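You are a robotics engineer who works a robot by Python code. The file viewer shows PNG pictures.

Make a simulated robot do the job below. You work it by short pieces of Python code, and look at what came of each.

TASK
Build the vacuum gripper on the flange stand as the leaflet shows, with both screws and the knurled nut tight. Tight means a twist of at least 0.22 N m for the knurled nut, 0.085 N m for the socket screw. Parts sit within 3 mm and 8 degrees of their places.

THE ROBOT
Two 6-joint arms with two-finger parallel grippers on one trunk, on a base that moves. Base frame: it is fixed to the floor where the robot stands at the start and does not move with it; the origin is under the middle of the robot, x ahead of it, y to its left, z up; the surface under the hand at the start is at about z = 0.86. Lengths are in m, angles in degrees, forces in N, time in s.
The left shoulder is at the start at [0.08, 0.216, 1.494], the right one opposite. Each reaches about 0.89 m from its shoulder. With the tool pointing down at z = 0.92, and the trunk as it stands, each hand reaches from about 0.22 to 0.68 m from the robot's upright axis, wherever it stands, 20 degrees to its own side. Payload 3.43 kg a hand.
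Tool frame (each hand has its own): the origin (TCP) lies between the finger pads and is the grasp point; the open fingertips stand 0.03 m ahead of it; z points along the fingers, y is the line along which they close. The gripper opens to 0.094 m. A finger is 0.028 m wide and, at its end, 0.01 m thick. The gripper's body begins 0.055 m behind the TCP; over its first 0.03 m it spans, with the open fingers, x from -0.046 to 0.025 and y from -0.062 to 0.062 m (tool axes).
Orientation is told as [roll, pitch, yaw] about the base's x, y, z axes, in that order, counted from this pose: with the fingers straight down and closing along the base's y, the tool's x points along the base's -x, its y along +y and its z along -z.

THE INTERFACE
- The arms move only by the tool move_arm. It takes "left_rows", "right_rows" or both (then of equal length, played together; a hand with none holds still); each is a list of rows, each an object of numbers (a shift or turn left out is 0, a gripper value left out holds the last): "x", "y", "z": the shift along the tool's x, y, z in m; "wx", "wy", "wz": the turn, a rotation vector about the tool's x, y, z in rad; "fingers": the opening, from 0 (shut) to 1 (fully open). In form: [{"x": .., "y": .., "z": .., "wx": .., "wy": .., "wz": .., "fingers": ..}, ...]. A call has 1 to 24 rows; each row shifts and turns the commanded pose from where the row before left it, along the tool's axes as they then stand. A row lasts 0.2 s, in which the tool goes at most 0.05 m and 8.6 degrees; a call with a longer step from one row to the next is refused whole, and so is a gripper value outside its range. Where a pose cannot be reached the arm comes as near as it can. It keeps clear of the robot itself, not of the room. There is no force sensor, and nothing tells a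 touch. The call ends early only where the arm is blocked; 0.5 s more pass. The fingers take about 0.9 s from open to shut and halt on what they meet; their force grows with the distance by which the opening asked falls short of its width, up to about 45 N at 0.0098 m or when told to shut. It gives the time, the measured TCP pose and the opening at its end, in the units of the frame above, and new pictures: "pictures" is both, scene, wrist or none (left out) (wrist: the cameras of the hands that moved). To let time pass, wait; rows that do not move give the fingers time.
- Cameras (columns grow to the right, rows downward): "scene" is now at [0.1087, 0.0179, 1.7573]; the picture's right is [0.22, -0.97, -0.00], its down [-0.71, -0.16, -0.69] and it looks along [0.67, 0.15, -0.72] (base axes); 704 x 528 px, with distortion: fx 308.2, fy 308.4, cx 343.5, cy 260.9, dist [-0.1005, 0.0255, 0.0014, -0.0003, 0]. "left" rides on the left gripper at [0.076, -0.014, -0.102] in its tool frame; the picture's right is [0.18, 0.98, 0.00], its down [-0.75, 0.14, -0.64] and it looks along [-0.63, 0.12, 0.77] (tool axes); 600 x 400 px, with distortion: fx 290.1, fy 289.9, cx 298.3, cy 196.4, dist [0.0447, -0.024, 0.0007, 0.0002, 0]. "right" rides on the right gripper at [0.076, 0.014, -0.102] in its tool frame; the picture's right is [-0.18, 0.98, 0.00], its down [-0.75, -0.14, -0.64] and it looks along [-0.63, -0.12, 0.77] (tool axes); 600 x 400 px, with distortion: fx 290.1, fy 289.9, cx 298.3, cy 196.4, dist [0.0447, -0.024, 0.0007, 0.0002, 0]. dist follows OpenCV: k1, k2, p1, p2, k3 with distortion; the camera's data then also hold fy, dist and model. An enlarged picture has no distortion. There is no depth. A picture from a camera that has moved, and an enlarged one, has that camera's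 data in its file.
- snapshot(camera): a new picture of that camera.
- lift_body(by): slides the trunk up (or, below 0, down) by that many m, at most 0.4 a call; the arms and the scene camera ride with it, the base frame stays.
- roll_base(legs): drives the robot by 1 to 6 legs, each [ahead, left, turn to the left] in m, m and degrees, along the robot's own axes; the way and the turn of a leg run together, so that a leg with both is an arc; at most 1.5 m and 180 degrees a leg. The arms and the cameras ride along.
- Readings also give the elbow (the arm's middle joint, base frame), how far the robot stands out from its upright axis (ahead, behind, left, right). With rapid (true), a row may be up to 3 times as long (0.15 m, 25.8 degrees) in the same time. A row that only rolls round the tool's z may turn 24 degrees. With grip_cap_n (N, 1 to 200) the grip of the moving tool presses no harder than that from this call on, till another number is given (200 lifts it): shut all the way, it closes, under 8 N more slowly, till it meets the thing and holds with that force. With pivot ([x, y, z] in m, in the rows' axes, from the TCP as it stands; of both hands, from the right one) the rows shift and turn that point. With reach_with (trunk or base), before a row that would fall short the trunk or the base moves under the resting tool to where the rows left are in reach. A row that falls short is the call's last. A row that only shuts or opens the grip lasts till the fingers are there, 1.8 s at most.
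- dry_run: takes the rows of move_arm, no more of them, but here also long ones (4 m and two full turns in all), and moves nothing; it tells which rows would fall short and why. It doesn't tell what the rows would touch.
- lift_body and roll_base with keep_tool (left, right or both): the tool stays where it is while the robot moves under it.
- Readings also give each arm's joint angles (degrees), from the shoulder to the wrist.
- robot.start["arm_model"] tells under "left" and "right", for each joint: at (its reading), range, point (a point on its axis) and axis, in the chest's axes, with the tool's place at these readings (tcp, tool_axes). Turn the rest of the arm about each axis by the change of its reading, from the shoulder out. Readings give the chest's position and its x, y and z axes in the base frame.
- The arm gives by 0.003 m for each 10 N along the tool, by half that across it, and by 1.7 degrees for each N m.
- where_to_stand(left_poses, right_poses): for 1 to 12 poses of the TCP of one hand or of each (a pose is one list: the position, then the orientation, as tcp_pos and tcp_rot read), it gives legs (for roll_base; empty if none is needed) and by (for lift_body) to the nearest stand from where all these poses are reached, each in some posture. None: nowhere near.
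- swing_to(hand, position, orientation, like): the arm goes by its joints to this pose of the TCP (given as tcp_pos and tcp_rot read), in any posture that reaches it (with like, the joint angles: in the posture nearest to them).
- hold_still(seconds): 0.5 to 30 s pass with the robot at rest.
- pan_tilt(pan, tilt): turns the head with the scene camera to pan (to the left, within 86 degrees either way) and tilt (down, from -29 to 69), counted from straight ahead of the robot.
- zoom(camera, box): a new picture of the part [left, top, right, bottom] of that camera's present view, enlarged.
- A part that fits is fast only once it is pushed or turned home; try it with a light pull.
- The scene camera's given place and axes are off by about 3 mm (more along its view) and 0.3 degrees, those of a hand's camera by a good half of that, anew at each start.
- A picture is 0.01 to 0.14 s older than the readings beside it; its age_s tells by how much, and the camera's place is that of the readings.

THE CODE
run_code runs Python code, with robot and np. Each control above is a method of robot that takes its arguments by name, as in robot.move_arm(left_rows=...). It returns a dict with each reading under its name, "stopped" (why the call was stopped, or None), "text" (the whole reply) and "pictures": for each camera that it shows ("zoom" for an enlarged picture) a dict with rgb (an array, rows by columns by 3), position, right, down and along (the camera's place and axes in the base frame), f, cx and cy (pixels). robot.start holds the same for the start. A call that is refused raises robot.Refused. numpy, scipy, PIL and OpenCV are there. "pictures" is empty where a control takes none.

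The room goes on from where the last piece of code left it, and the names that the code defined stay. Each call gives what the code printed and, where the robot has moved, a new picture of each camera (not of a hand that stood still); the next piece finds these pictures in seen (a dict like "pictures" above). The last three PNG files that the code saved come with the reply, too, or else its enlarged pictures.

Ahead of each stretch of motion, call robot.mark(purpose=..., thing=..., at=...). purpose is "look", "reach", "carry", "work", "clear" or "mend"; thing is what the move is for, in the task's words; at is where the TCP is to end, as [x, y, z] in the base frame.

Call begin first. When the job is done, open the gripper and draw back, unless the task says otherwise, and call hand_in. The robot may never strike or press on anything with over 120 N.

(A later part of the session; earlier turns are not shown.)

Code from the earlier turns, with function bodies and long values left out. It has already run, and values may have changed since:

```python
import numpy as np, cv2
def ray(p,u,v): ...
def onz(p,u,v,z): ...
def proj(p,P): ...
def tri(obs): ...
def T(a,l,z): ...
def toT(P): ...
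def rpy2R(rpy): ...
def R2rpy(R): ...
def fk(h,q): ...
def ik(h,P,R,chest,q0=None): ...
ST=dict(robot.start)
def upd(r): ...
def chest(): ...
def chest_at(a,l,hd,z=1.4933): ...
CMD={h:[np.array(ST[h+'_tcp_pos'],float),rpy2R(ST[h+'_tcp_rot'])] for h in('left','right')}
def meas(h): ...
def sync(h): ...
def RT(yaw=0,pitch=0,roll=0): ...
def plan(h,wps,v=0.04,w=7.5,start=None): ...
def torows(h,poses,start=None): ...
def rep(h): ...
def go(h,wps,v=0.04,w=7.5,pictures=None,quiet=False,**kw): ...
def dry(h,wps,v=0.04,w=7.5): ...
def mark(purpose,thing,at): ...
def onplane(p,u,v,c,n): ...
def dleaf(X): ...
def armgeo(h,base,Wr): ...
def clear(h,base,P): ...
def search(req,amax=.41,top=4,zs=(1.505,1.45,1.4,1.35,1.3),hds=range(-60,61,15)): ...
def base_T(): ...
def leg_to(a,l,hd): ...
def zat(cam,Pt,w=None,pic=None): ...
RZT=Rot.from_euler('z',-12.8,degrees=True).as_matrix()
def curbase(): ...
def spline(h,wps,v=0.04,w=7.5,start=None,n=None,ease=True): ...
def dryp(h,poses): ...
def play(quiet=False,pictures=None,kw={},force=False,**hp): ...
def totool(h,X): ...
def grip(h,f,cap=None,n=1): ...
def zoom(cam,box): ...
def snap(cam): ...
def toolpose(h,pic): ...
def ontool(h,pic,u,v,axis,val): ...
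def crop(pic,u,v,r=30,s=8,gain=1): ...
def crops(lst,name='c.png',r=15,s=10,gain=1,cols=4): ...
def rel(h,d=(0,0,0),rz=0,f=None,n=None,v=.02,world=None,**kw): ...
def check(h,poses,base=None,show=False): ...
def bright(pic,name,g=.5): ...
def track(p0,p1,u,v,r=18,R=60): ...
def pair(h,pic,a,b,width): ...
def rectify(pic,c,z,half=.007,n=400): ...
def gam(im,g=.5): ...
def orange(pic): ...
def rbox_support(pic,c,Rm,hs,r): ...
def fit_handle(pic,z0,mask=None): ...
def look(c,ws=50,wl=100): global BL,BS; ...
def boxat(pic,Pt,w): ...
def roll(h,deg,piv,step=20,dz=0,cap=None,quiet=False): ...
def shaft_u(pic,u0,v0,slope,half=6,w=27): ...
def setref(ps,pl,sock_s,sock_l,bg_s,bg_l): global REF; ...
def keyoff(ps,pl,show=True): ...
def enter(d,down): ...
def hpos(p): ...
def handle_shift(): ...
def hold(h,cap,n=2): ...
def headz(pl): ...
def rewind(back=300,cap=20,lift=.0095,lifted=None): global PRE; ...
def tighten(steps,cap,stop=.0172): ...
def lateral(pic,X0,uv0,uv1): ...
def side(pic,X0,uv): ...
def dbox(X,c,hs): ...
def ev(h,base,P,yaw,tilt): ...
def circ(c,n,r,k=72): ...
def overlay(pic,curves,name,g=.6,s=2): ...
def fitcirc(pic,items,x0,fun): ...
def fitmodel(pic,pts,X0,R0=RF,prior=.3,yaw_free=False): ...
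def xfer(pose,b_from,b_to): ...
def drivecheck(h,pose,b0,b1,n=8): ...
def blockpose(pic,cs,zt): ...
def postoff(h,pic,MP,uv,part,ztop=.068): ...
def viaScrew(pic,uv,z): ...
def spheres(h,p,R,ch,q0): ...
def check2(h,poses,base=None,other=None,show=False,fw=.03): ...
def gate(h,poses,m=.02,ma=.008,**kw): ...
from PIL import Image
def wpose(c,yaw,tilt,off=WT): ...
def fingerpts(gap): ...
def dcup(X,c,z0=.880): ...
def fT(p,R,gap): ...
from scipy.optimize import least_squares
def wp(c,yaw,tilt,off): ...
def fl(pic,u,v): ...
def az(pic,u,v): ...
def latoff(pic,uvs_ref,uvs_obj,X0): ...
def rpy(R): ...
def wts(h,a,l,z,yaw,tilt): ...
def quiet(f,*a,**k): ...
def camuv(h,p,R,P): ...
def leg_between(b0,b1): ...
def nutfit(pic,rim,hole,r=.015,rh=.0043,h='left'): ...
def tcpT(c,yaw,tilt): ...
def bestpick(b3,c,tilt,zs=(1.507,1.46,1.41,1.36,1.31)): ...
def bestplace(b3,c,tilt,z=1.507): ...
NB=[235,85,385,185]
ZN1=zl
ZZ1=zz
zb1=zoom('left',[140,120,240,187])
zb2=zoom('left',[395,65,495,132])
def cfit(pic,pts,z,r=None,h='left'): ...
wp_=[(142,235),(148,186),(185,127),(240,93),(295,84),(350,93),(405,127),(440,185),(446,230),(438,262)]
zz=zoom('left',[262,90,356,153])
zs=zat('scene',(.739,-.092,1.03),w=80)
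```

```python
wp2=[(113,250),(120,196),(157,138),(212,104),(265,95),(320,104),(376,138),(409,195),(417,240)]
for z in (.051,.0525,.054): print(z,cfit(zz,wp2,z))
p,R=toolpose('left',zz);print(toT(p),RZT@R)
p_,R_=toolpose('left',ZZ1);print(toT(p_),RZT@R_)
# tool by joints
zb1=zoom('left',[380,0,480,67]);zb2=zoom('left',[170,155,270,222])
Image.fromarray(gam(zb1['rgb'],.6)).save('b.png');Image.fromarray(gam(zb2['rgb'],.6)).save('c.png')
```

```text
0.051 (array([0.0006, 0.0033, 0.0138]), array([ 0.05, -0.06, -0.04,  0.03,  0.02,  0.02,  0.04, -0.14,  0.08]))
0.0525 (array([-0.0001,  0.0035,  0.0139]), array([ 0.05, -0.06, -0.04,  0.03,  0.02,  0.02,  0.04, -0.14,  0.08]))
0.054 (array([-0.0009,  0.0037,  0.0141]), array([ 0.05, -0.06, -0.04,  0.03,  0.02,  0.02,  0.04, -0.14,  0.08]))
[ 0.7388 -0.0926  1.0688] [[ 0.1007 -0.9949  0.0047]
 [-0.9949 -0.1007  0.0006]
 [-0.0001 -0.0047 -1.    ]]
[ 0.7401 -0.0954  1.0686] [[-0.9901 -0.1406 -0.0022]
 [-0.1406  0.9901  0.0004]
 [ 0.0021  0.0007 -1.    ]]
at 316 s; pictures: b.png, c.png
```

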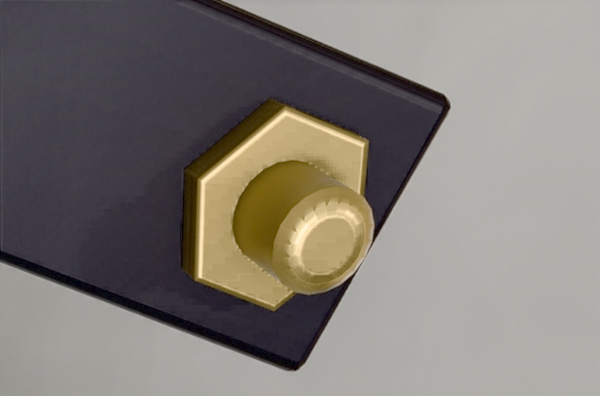

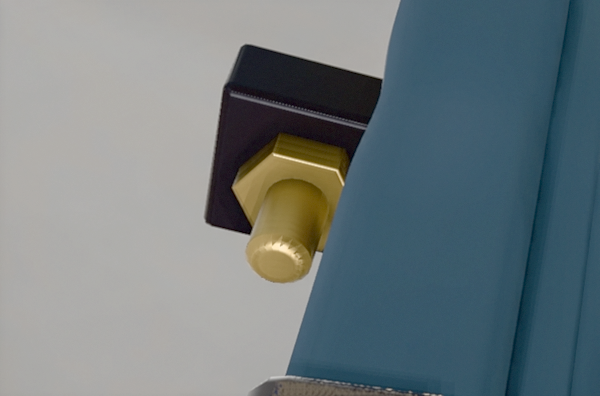

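```python
for z in (.041,.043,.045):
    a=ontool('left',zb1,328,244,2,z);b=ontool('left',zb2,277,264,2,z);print(z,(a+b)/2,np.linalg.norm(a-b))
# the tool's z as seen by the camera, from the finger's long edges
print(np.round(RZT@CMD['left'][1],4),toT(CMD['left'][0]))
```

```text
0.041 [0.0013 0.0037 0.041 ] 0.1453938668526472
0.043 [0.0003 0.004  0.043 ] 0.147427347507929
0.045 [-0.0007  0.0042  0.045 ] 0.14946082816321077
[[ 0.1045 -0.9945  0.    ]
 [-0.9945 -0.1045  0.    ]
 [ 0.      0.     -1.    ]] [ 0.7398 -0.0932  1.068 ]
at 316 s; pictures: none, as the robot has not moved
```

```python
BB1=[380,0,500,80];BB2=[160,155,260,222]
p,R=CMD['left']
c=R@np.array([-.0004,-.0004,0])
r=play(left=[(p+c+T(0,0,-d),R,None) for d in (.004,.008,.0105,.012)])
zz=zoom('left',NB);Image.fromarray(gam(zz['rgb'],.6)).save('a.png')
zb1=zoom('left',[390,10,490,77]);zb2=zoom('left',[165,165,265,232])
Image.fromarray(gam(zb1['rgb'],.6)).save('b.png');Image.fromarray(gam(zb2['rgb'],.6)).save('c.png')
```

```text
left t 317.0 T [ 0.7389 -0.0937  1.0558] rot [-0.1, 0.1, 108.6] gap 0.0294 err mm [-1.3 -1.  -0.2] deg [-0.1 -0.1 -0.2] q [-45.8, 25.8, 0.0, 83.2, -0.1, -108.9, 161.3] chest z 1.5023
at 317 s; pictures: scene, left, a.png, b.png, c.png
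```

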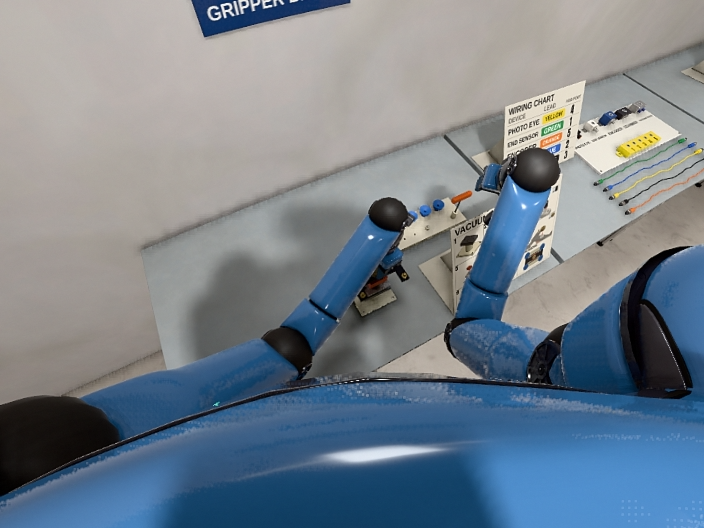

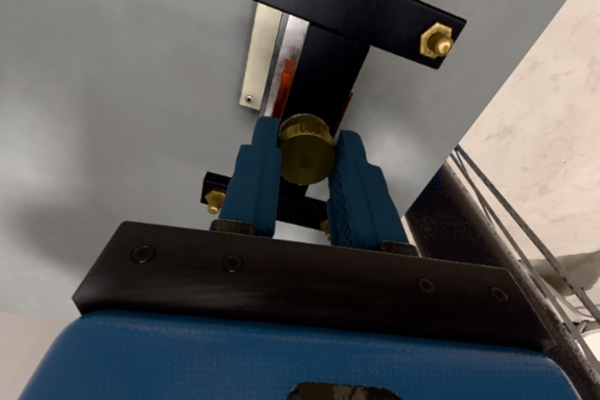

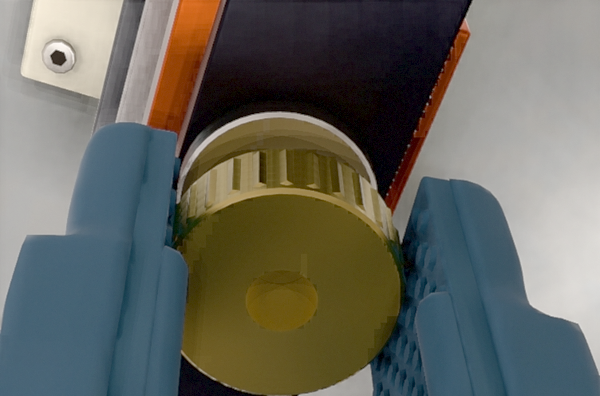

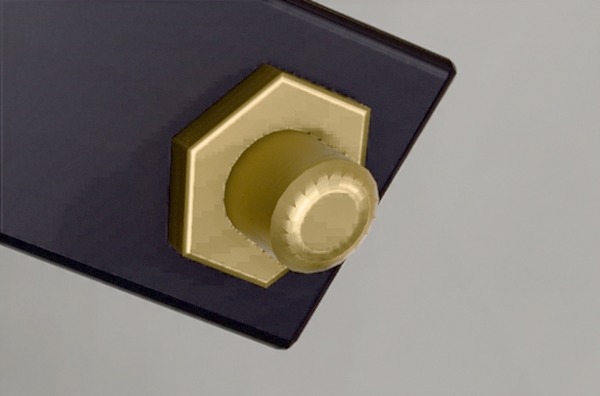

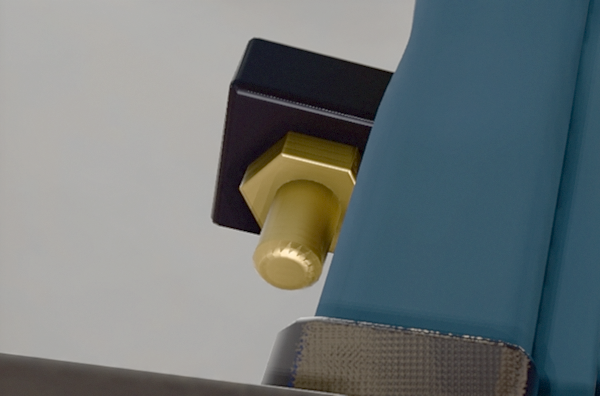

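```python
from scipy.optimize import brentq
def diag(pa,ua,pb,ub,h='left'):
    z=brentq(lambda z:np.linalg.norm(ontool(h,pa,*ua,2,z)-ontool(h,pb,*ub,2,z))-.14841,-.02,.1)
    return (ontool(h,pa,*ua,2,z)+ontool(h,pb,*ub,2,z))/2
print(diag(zb1,(330,222),zb2,(286,272)))
wp3=[(178,190),(190,156),(225,124),(272,112),(320,120),(358,148),(377,185)]
for z in (.040,.0415,.043): print(z,cfit(zz,wp3,z))
```

```text
[-0.0001  0.0044  0.0328]
0.04 (array([0.0009, 0.0035, 0.0138]), array([-0.12,  0.08,  0.12, -0.05, -0.05, -0.07,  0.09]))
0.0415 (array([0.0001, 0.0037, 0.014 ]), array([-0.12,  0.08,  0.12, -0.05, -0.05, -0.08,  0.1 ]))
0.043 (array([-0.0007,  0.0039,  0.0141]), array([-0.12,  0.09,  0.12, -0.05, -0.05, -0.08,  0.1 ]))
at 317 s; pictures: none, as the robot has not moved
```

```python
mark('work','knurled nut',T(.7398,-.0932,1.047))
p,R=CMD['left']
r=play(left=[(p+T(0,0,-.0025),R,None)])
zb1=zoom('left',[390,10,490,77]);zb2=zoom('left',[165,165,265,232])
Image.fromarray(gam(zb1['rgb'],.6)).save('b.png');Image.fromarray(gam(zb2['rgb'],.6)).save('c.png')
```

```text
left t 317.6 T [ 0.7389 -0.0931  1.053 ] rot [-0.1, 0.1, 108.6] gap 0.0294 err mm [-1.2 -0.4 -0.5] deg [-0.1 -0.1 -0.2] q [-45.8, 25.7, 0.0, 82.9, -0.1, -108.4, 161.3] chest z 1.5023
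at 318 s; pictures: scene, b.png, c.png
```

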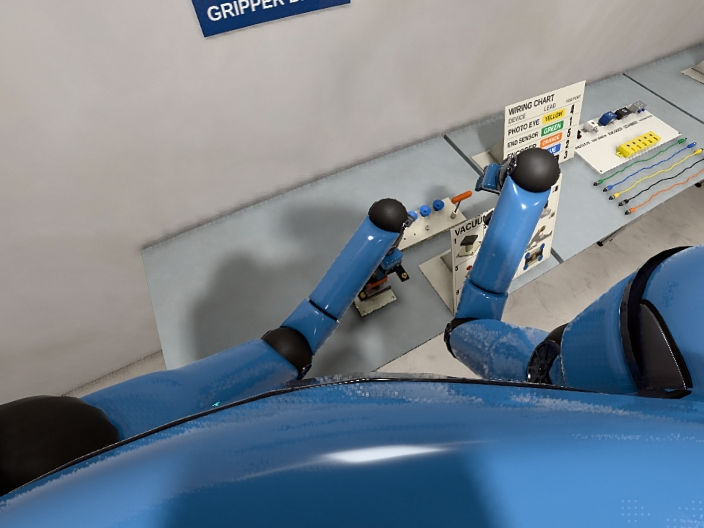

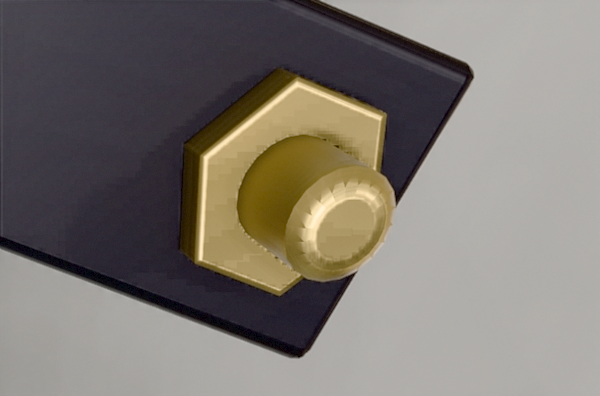

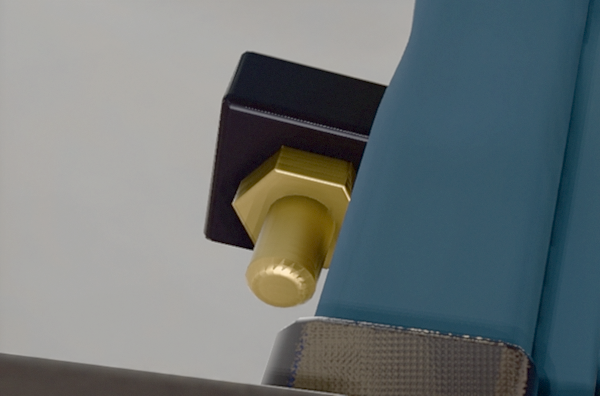

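```python
print(diag(zb1,(345,230),zb2,(280,288)))
zz=zoom('left',NB);Image.fromarray(gam(zz['rgb'],.6)).save('a.png')
```

```text
[0.0001 0.0044 0.0302]
at 318 s; pictures: a.png
```

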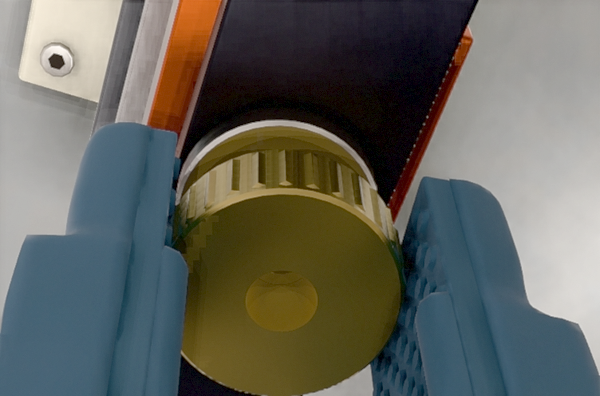

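```python
p,R=CMD['left']
r=play(left=[(p+T(0,0,-.0025),R,None)])
zb1=zoom('left',[390,10,490,77]);zb2=zoom('left',[165,165,265,232])
Image.fromarray(gam(zb1['rgb'],.6)).save('b.png');Image.fromarray(gam(zb2['rgb'],.6)).save('c.png')
zz=zoom('left',NB);Image.fromarray(gam(zz['rgb'],.6)).save('a.png')
```

```text
left t 318.1 T [ 0.7395 -0.0924  1.0531] rot [-0.1, 0.1, 108.6] gap 0.0294 err mm [-0.7  0.3  2.1] deg [-0.1 -0.1 -0.2] q [-45.8, 25.7, 0.0, 82.7, -0.1, -108.3, 161.3] chest z 1.5034
at 318 s; pictures: scene, b.png, c.png, a.png
```

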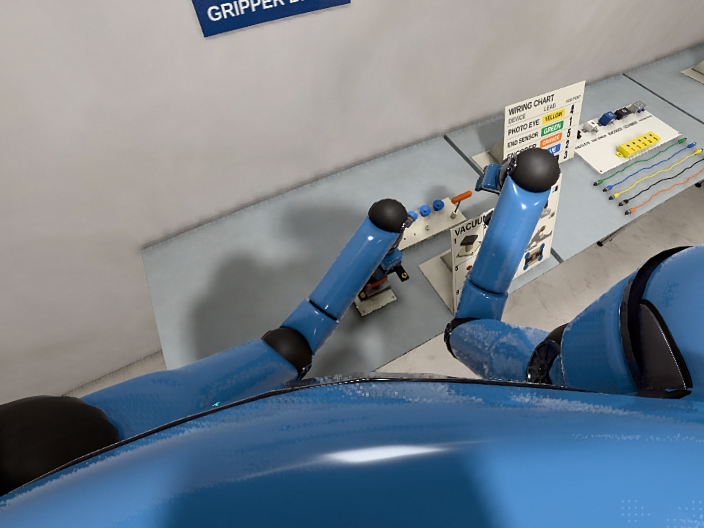

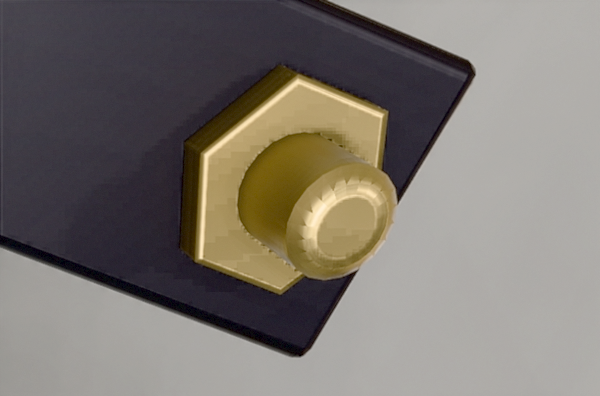

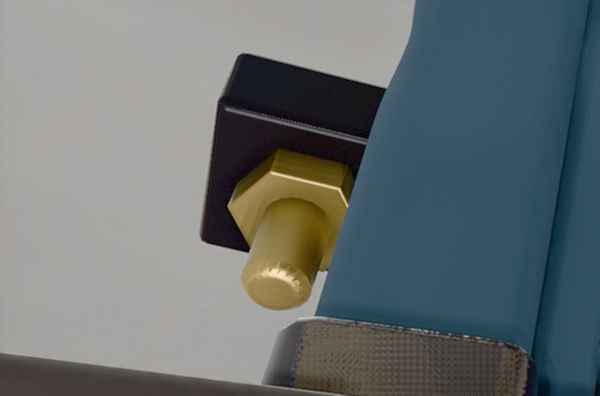

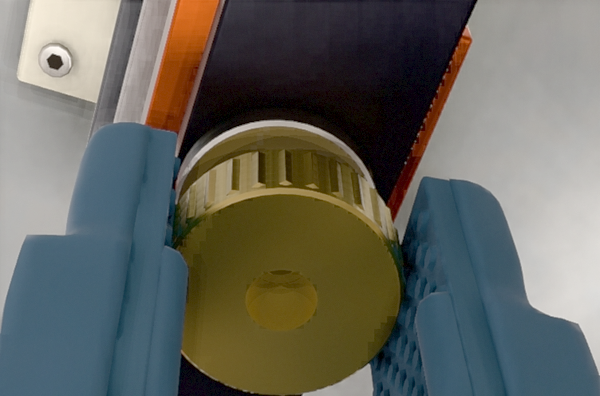

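```python
print(diag(zb1,(346,228),zb2,(275,292)))
r=roll('left',322,(0,0),step=23,dz=.0012)
l_=snap('left');Image.fromarray(gam(l_['rgb'],.6)).save('b.png')
zz=zoom('left',NB);Image.fromarray(gam(zz['rgb'],.6)).save('a.png')
```

```text
[0.0003 0.004  0.0293]
left t 321.4 T [ 0.739  -0.0929  1.0519] rot [-0.1, -0.2, 146.6] gap 0.0294 err mm [-1.2 -0.2  2.1] deg [ 0.2  0.1 -0.2] q [-45.8, 25.9, 0.0, 82.1, 0.0, -108.2, -160.7] chest z 1.5033
at 321 s; pictures: scene, left, b.png, a.png
```

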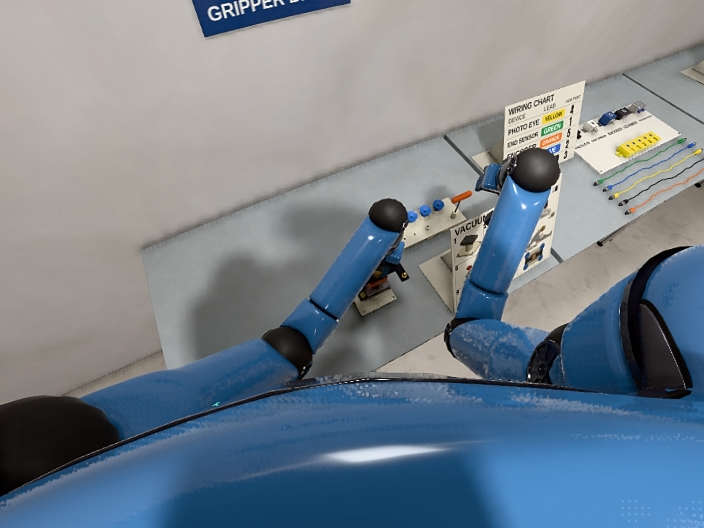

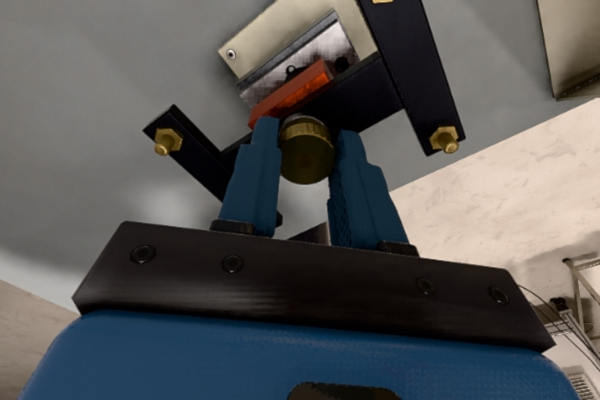

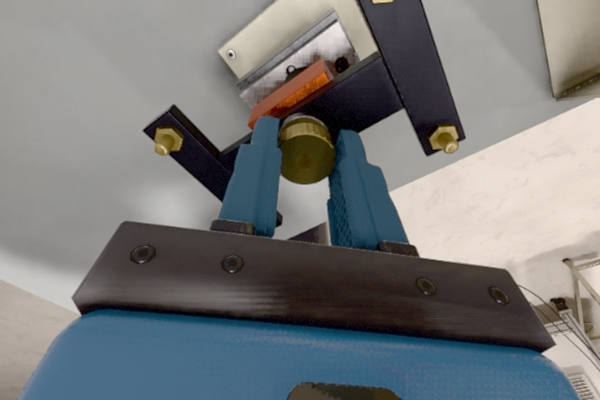

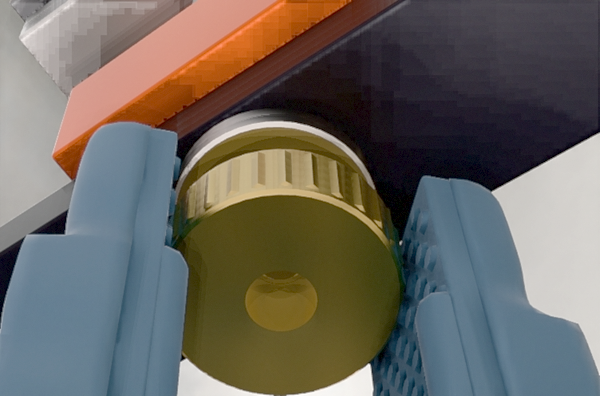

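```python
EB1=[115,110,215,177];EB2=[398,108,498,175]
e1=zoom('left',EB1);e2=zoom('left',EB2)
Image.fromarray(gam(e1['rgb'],.6)).save('b.png');Image.fromarray(gam(e2['rgb'],.6)).save('c.png')
ZS1=zz;E1=(e1,e2)
```

```text
at 321 s; pictures: b.png, c.png
```

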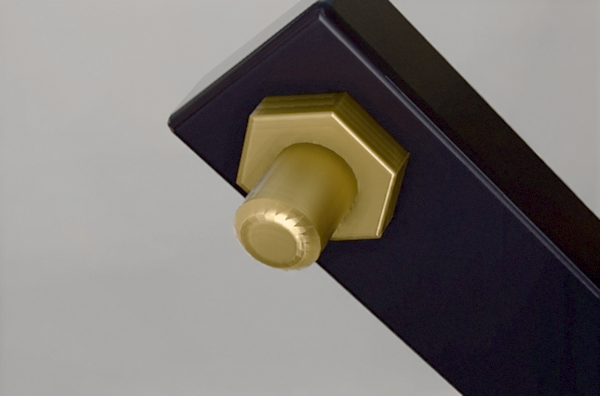

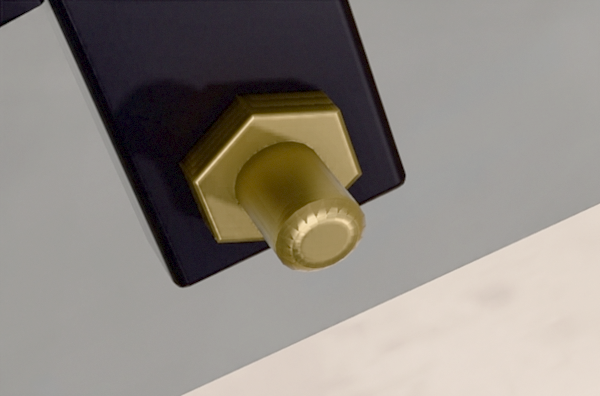

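```python
print(diag(e1,(273,243),e2,(325,242)))
wp4=[(177,188),(196,153),(230,130),(272,122),(315,128),(352,152),(374,183)]
for z in (.036,.037,.038): print(z,cfit(zz,wp4,z))
```

```text
[0.0004 0.0043 0.0277]
0.036 (array([0.0013, 0.0031, 0.0139]), array([-0.14,  0.15,  0.1 , -0.1 , -0.02, -0.1 ,  0.11]))
0.037 (array([0.0007, 0.0032, 0.014 ]), array([-0.14,  0.15,  0.1 , -0.11, -0.02, -0.1 ,  0.11]))
0.038 (array([0.0002, 0.0034, 0.0141]), array([-0.14,  0.16,  0.1 , -0.11, -0.02, -0.1 ,  0.11]))
at 321 s; pictures: none, as the robot has not moved
```

```python
def windback(deg=-326,dz=0):
    grip('left',.40)
    roll('left',deg,(0,0),step=23.5,dz=dz)
windback(dz=-.0018)
zz=zoom('left',NB);Image.fromarray(gam(zz['rgb'],.6)).save('a.png')
zb1=zoom('left',[390,10,490,77]);zb2=zoom('left',[160,165,260,232])
Image.fromarray(gam(zb1['rgb'],.6)).save('b.png');Image.fromarray(gam(zb2['rgb'],.6)).save('c.png')
```

```text
left t 322.8 T [ 0.7398 -0.0941  1.0489] rot [-0.1, -0.2, 147.0] gap 0.0393 err mm [-0.3 -1.4 -0.9] deg [0.2 0.1 0.2] q [-45.8, 25.9, 0.0, 81.8, 0.0, -107.9, -160.4] chest z 1.5038  
left t 326.0 T [ 0.7398 -0.0926  1.0502] rot [0.3, 0.0, 112.8] gap 0.0374 err mm [-0.4  0.2 -1.4] deg [-0.1  0.3 -0. ] q [-45.6, 25.7, 0.0, 82.3, 0.3, -108.0, 165.5] chest z 1.5038
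at 326 s; pictures: scene, left, a.png, b.png, c.png
```

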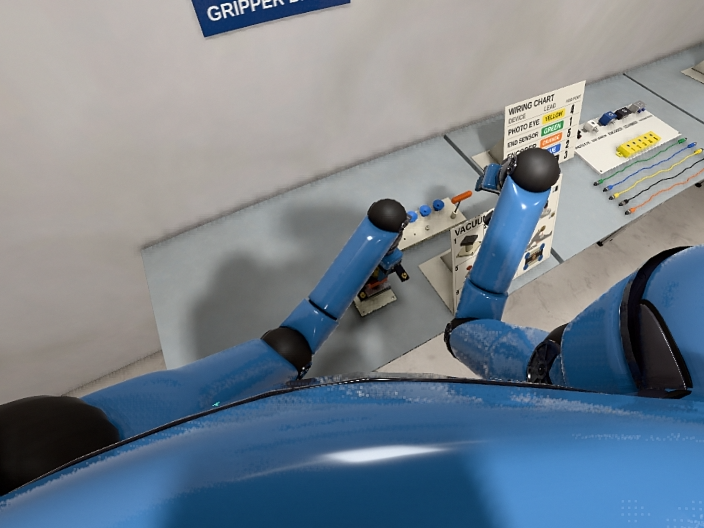

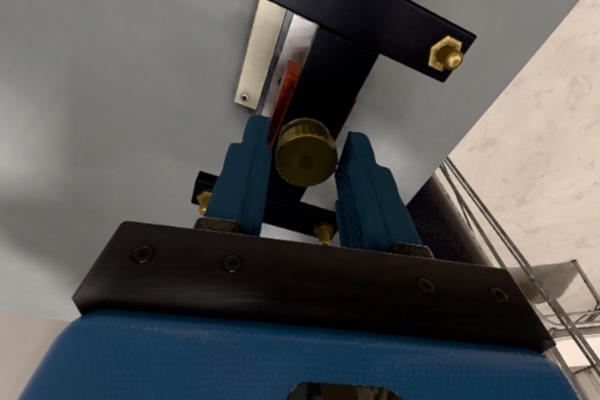

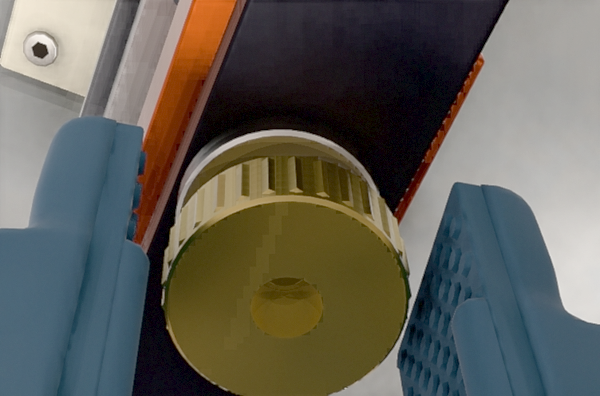

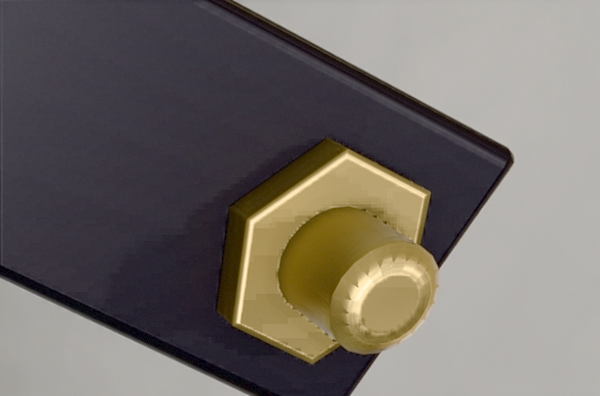

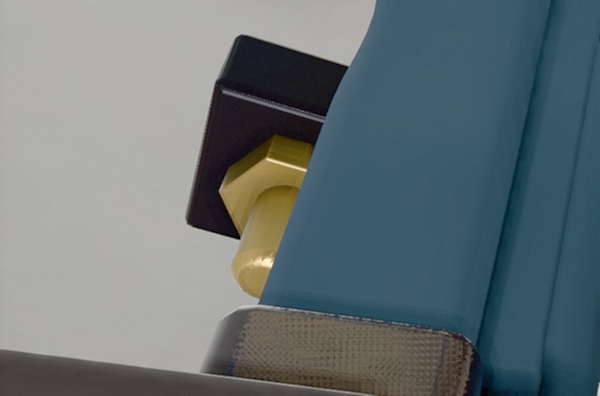

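```python
grip('left',0,cap=20)
zz0=zoom('left',NB)
r=roll('left',330,(0,0),step=23.6,dz=.0012)
zz=zoom('left',NB);Image.fromarray(np.vstack([gam(zz0['rgb'],.6),gam(zz['rgb'],.6)])).save('a.png')
e1=zoom('left',EB1);e2=zoom('left',EB2)
Image.fromarray(gam(e1['rgb'],.6)).save('b.png');Image.fromarray(gam(e2['rgb'],.6)).save('c.png')
```

```text
left t 327.1 T [ 0.7378 -0.0928  1.0503] rot [-0.1, 0.3, 112.9] gap 0.0284 err mm [-2.4  0.  -1.3] deg [-0.2 -0.2  0.1] q [-45.7, 25.5, 0.0, 82.7, 0.0, -108.0, 165.5] chest z 1.5043  
left t 330.6 T [ 0.7374 -0.0918  1.0489] rot [0.0, 0.0, 142.4] gap 0.0282 err mm [-2.8  0.9 -1.5] deg [ 0.   0.  -0.4] q [-45.8, 25.5, 0.0, 82.5, 0.0, -107.9, -164.9] chest z 1.5043
at 331 s; pictures: scene, left, a.png, b.png, c.png
```

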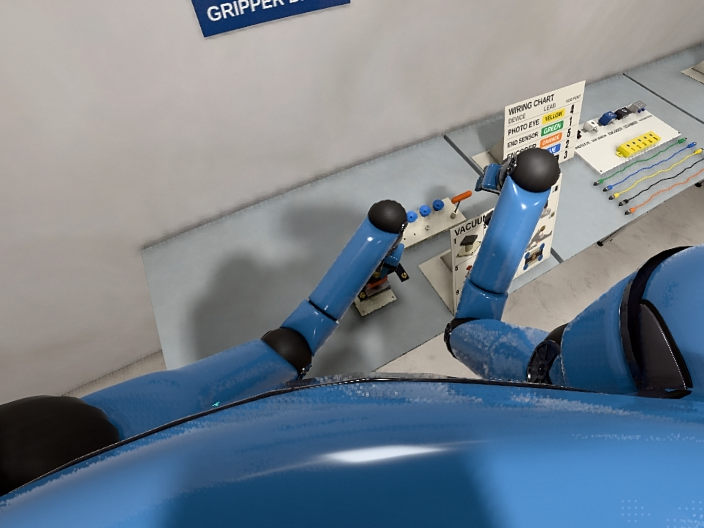

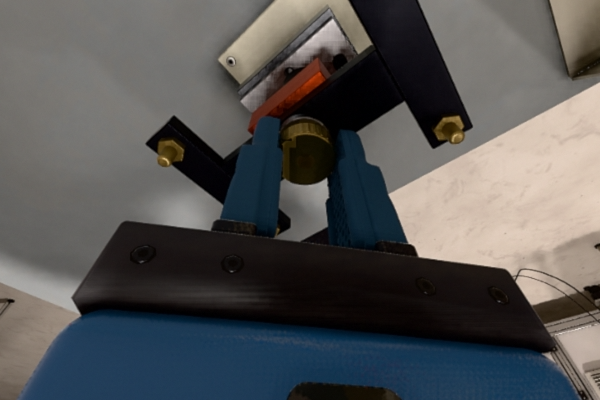

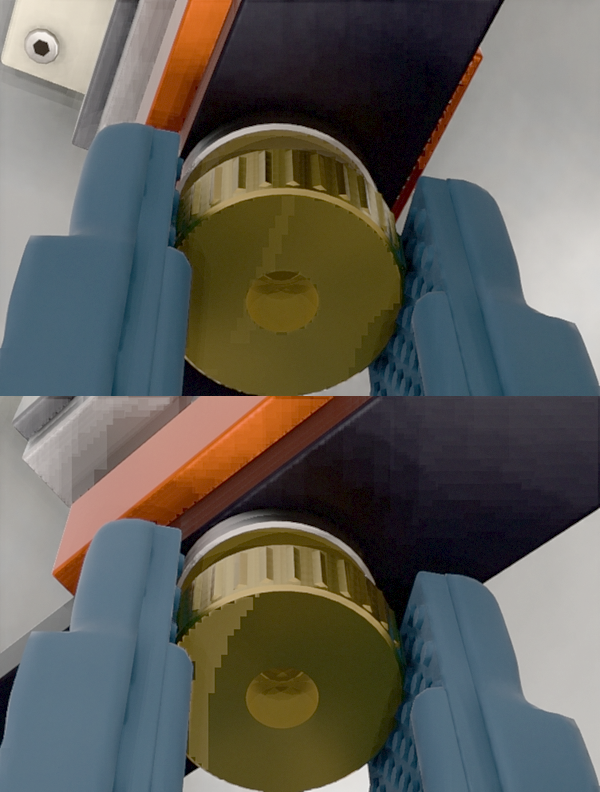

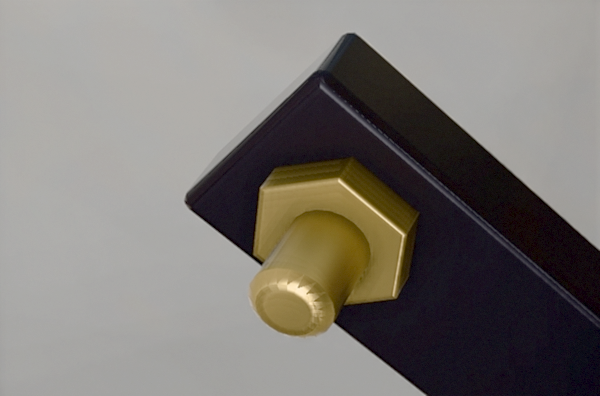

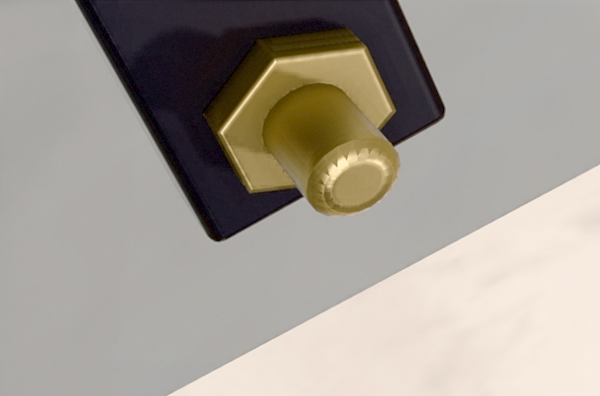

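```python
d=diag(e1,(287,311),e2,(359,186));print(d)
print(ontool('left',zz,282.5,698.5-396,0,d[0]-.0002),'before',ontool('left',ZS1,282,301,0,.0002))
```

```text
[0.0009 0.0043 0.0255]
[0.0007 0.0039 0.0166] before [0.0002 0.0039 0.0177]
at 331 s; pictures: none, as the robot has not moved
```

```python
windback(-330)
grip('left',0,cap=20)
zz0=zoom('left',NB)
r=roll('left',165,(0,0),step=23.6,dz=.0006)
zz=zoom('left',NB);Image.fromarray(np.vstack([gam(zz0['rgb'],.6),gam(zz['rgb'],.6)])).save('a.png')
```

```text
left t 331.5 T [ 0.7383 -0.0924  1.0479] rot [0.0, 0.1, 142.7] gap 0.0374 err mm [-1.9  0.4 -2.5] deg [-0.1 -0.1 -0.1] q [-45.8, 25.5, 0.0, 82.3, 0.0, -107.8, -164.5] chest z 1.5024  
left t 334.9 T [ 0.7394 -0.0917  1.0482] rot [0.0, 0.0, 112.9] gap 0.0374 err mm [-0.8  1.1 -2.2] deg [0.  0.  0.1] q [-45.7, 25.6, 0.0, 82.2, 0.1, -107.8, 165.5] chest z 1.5025  
left t 336.1 T [ 0.7384 -0.0917  1.0494] rot [0.0, -0.1, 112.9] gap 0.0284 err mm [-1.7  1.1 -1. ] deg [0.1 0.  0.1] q [-45.7, 25.6, 0.0, 82.2, 0.1, -107.9, 165.5] chest z 1.5025  
left t 338.0 T [ 0.7386 -0.0932  1.049 ] rot [0.1, -0.2, -52.2] gap 0.0272 err mm [-1.5 -0.4 -0.8] deg [-0.1 -0.2  0. ] q [-45.7, 25.6, 0.0, 82.2, 0.0, -107.6, 0.3] chest z 1.5037
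at 338 s; pictures: scene, left, a.png
```

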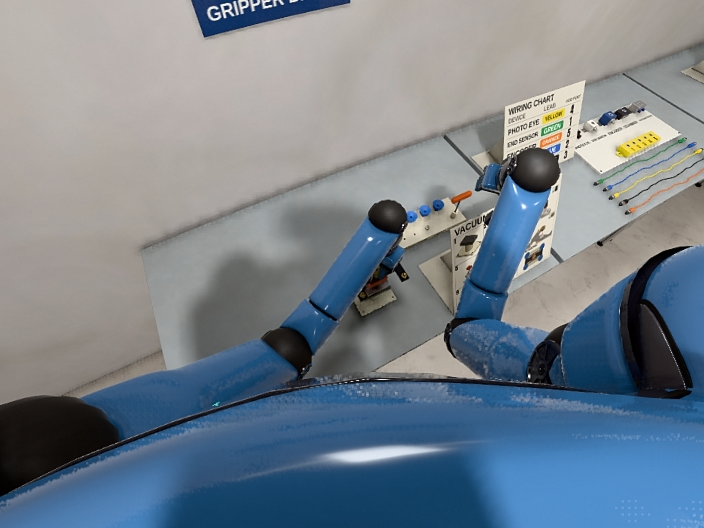

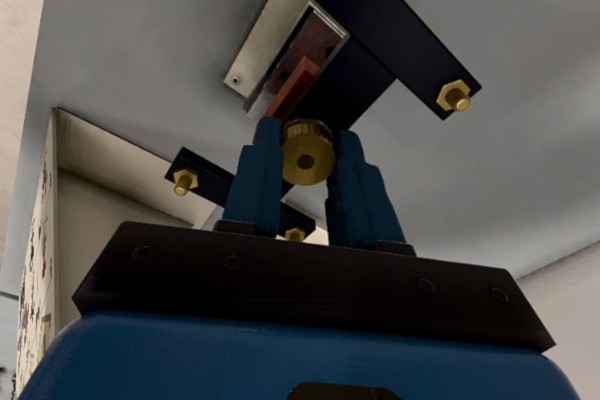

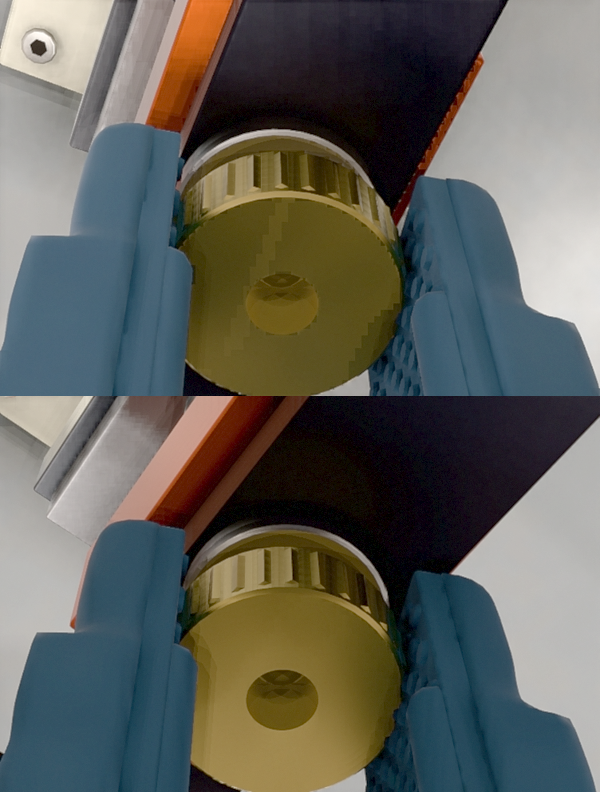

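```python
e1=zoom('left',[135,150,235,217]);e2=zoom('left',[408,65,508,132])
Image.fromarray(gam(e1['rgb'],.6)).save('b.png');Image.fromarray(gam(e2['rgb'],.6)).save('c.png')
zh=zoom('left',[262,112,356,190]);Image.fromarray(gam(zh['rgb'],.5)).save('a.png')
```

```text
at 338 s; pictures: b.png, c.png, a.png
```

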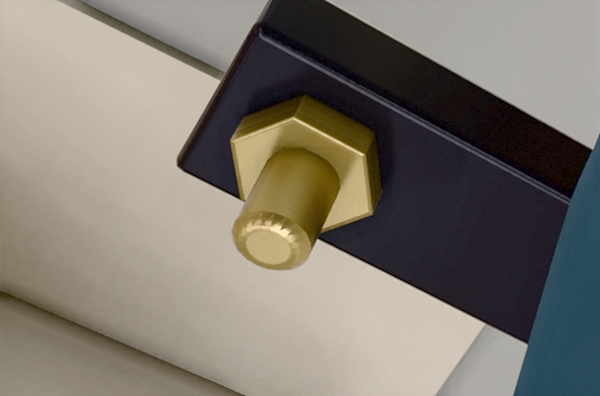

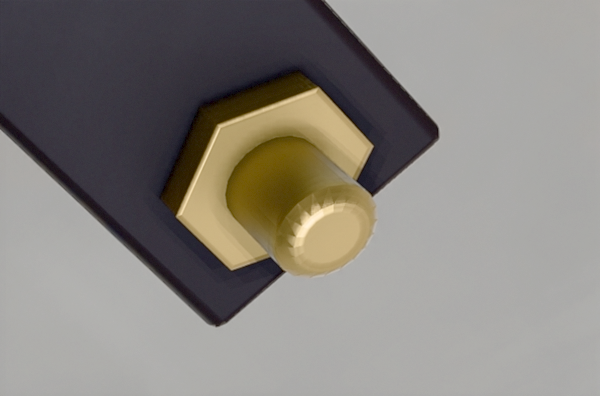

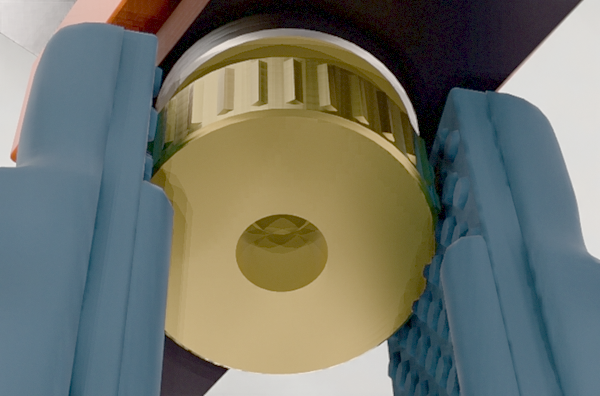

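```python
d=diag(e1,(268,247),e2,(334,235));print('barb plane',d)
x,res=nutfit(zh,[(282,374),(205,359),(365,351),(436,250),(287,108),(200,131),(375,135)],[(236,252),(327.5,254),(282,214.5),(282,292)]);print('nut top',x,res)
for nm,uv,r_ in [('nut top chamfer outer',(287,108),.015),('knurl bottom',(280,57),.015),('washer chamfer outer',(280,28),.014),('washer top',(280,36.5),.0135),('washer bottom',(278,14),.014)]:
    print(nm,ontool('left',zh,*uv,0,x[0]+r_))
```

```text
barb plane [0.0003 0.0042 0.0247]
nut top [0.     0.0039 0.0171] [ 0.04  0.1  -0.09 -0.08  0.11 -0.14 -0.05  0.02  0.15  0.15  0.06]
nut top chamfer outer [0.015  0.0014 0.0176]
knurl bottom [0.015  0.0009 0.0276]
washer chamfer outer [0.014  0.0013 0.0362]
washer top [0.0135 0.0014 0.0354]
washer bottom [0.014  0.0012 0.0394]
at 338 s; pictures: none, as the robot has not moved
```

```python
HB_=[262,112,356,190]
r=roll('left',165,(0,0),step=23.6,dz=.0006)
zh=zoom('left',HB_);Image.fromarray(gam(zh['rgb'],.5)).save('a.png')
e1=zoom('left',EB1);e2=zoom('left',EB2)
Image.fromarray(gam(e1['rgb'],.6)).save('b.png');Image.fromarray(gam(e2['rgb'],.6)).save('c.png')
```

```text
left t 340.0 T [ 0.7391 -0.0936  1.0484] rot [0.1, -0.1, 142.8] gap 0.0273 err mm [-1.  -0.8 -0.8] deg [-0.   0.1  0. ] q [-45.8, 25.6, 0.0, 82.0, 0.0, -107.7, -164.5] chest z 1.5033
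at 340 s; pictures: scene, left, a.png, b.png, c.png
```

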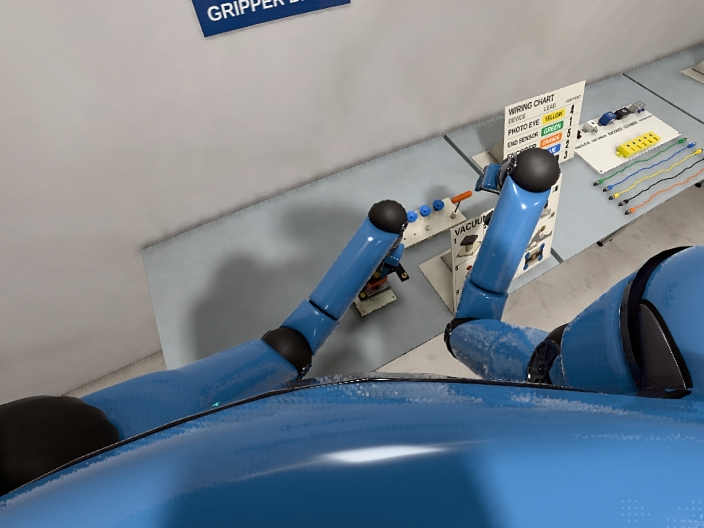

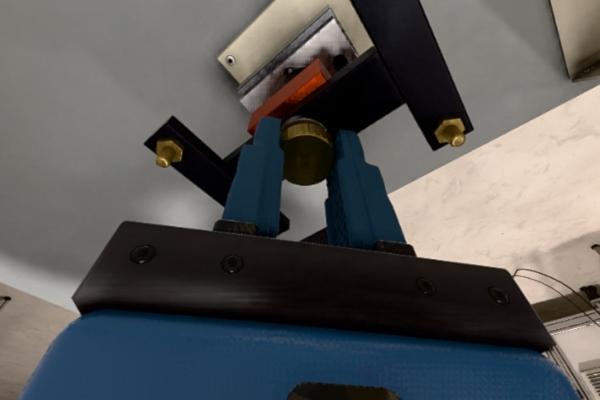

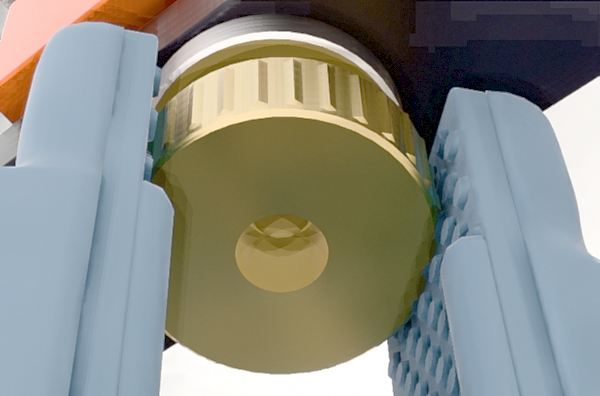

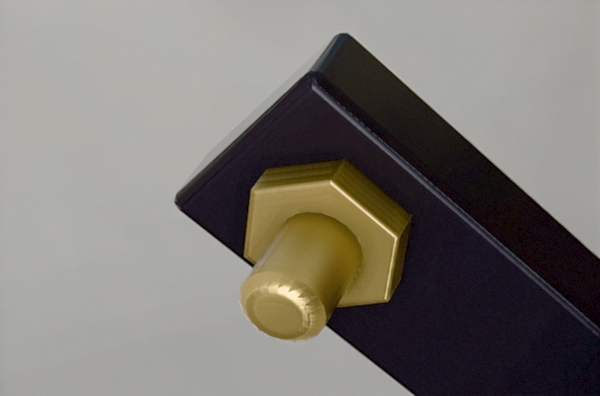

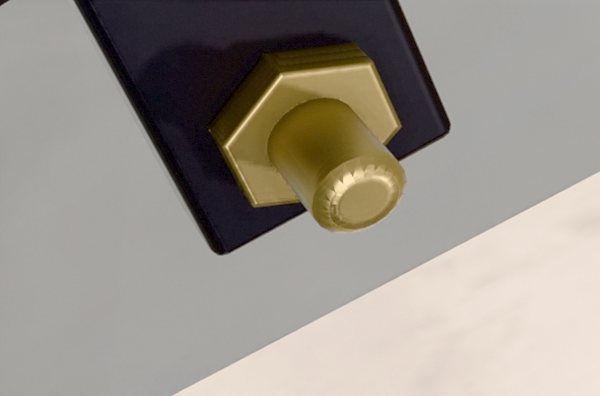

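```python
d=diag(e1,(278,314),e2,(364,202));print('barb plane',d,'nut top over it',d[2]-.0171)
windback(-330)
grip('left',0,cap=20)
zh0=zoom('left',HB_)
r=roll('left',212,(0,0),step=23.6,dz=.0008)
zh=zoom('left',HB_);Image.fromarray(np.vstack([gam(zh0['rgb'],.55),gam(zh['rgb'],.55)])).save('a.png')
```

```text
barb plane [0.0009 0.0042 0.0241] nut top over it 0.0069537331026971495
left t 340.9 T [ 0.7392 -0.0936  1.0485] rot [0.1, -0.1, 142.8] gap 0.0376 err mm [-0.9 -0.8 -0.7] deg [-0.   0.1  0. ] q [-45.7, 25.7, 0.0, 81.8, 0.0, -107.6, -164.6] chest z 1.5033  
left t 344.3 T [ 0.7396 -0.0932  1.0488] rot [0.3, -0.2, 113.1] gap 0.0376 err mm [-0.5 -0.4 -0.4] deg [0.1 0.4 0.3] q [-45.6, 25.7, 0.0, 81.9, 0.2, -107.7, 165.6] chest z 1.5034  
left t 345.5 T [ 0.7395 -0.0926  1.047 ] rot [0.3, -0.1, 113.1] gap 0.029 err mm [-0.7  0.1 -2.2] deg [-0.   0.3  0.3] q [-45.6, 25.6, 0.0, 82.0, 0.2, -107.6, 165.7] chest z 1.5026  
left t 347.7 T [ 0.7381 -0.0916  1.0469] rot [0.2, 0.0, -99.0] gap 0.029 err mm [-2.   1.1 -1.5] deg [-0.  -0.2  0.2] q [-45.8, 25.5, 0.0, 82.0, -0.1, -107.3, -46.4] chest z 1.5026
at 348 s; pictures: scene, left, a.png
```

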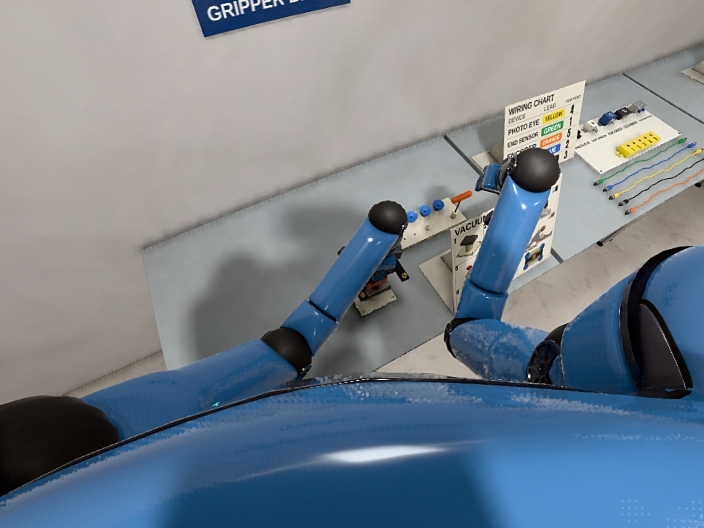

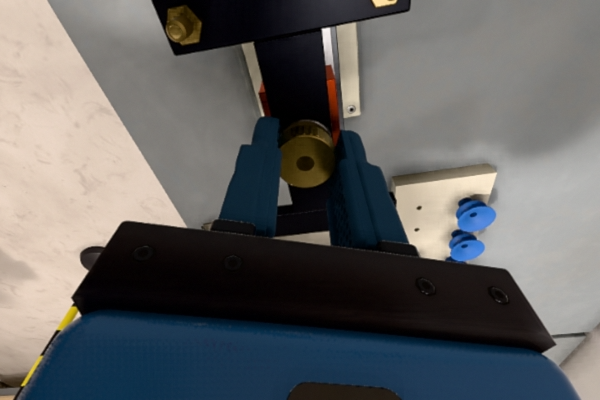

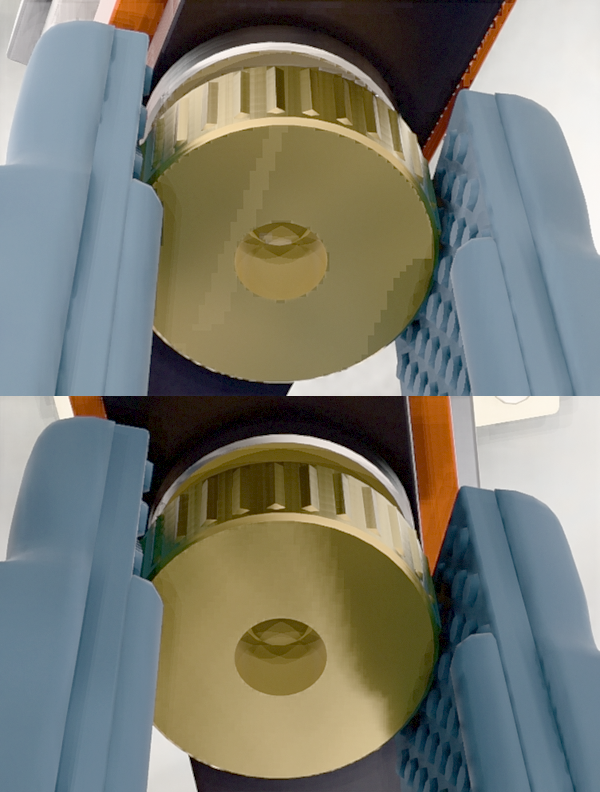

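```python
r=roll('left',118,(0,0),step=23.6,dz=.0004)
zh=zoom('left',HB_);Image.fromarray(gam(zh['rgb'],.55)).save('a.png')
e1=zoom('left',EB1);e2=zoom('left',EB2)
Image.fromarray(gam(e1['rgb'],.6)).save('b.png');Image.fromarray(gam(e2['rgb'],.6)).save('c.png')
```

```text
left t 349.3 T [ 0.7382 -0.0916  1.0465] rot [0.3, -0.3, 142.9] gap 0.029 err mm [-1.9  1.1 -1.5] deg [-0.1  0.4  0.1] q [-45.7, 25.6, 0.0, 81.8, 0.2, -107.5, -164.6] chest z 1.5024
at 349 s; pictures: scene, left, a.png, b.png, c.png
```

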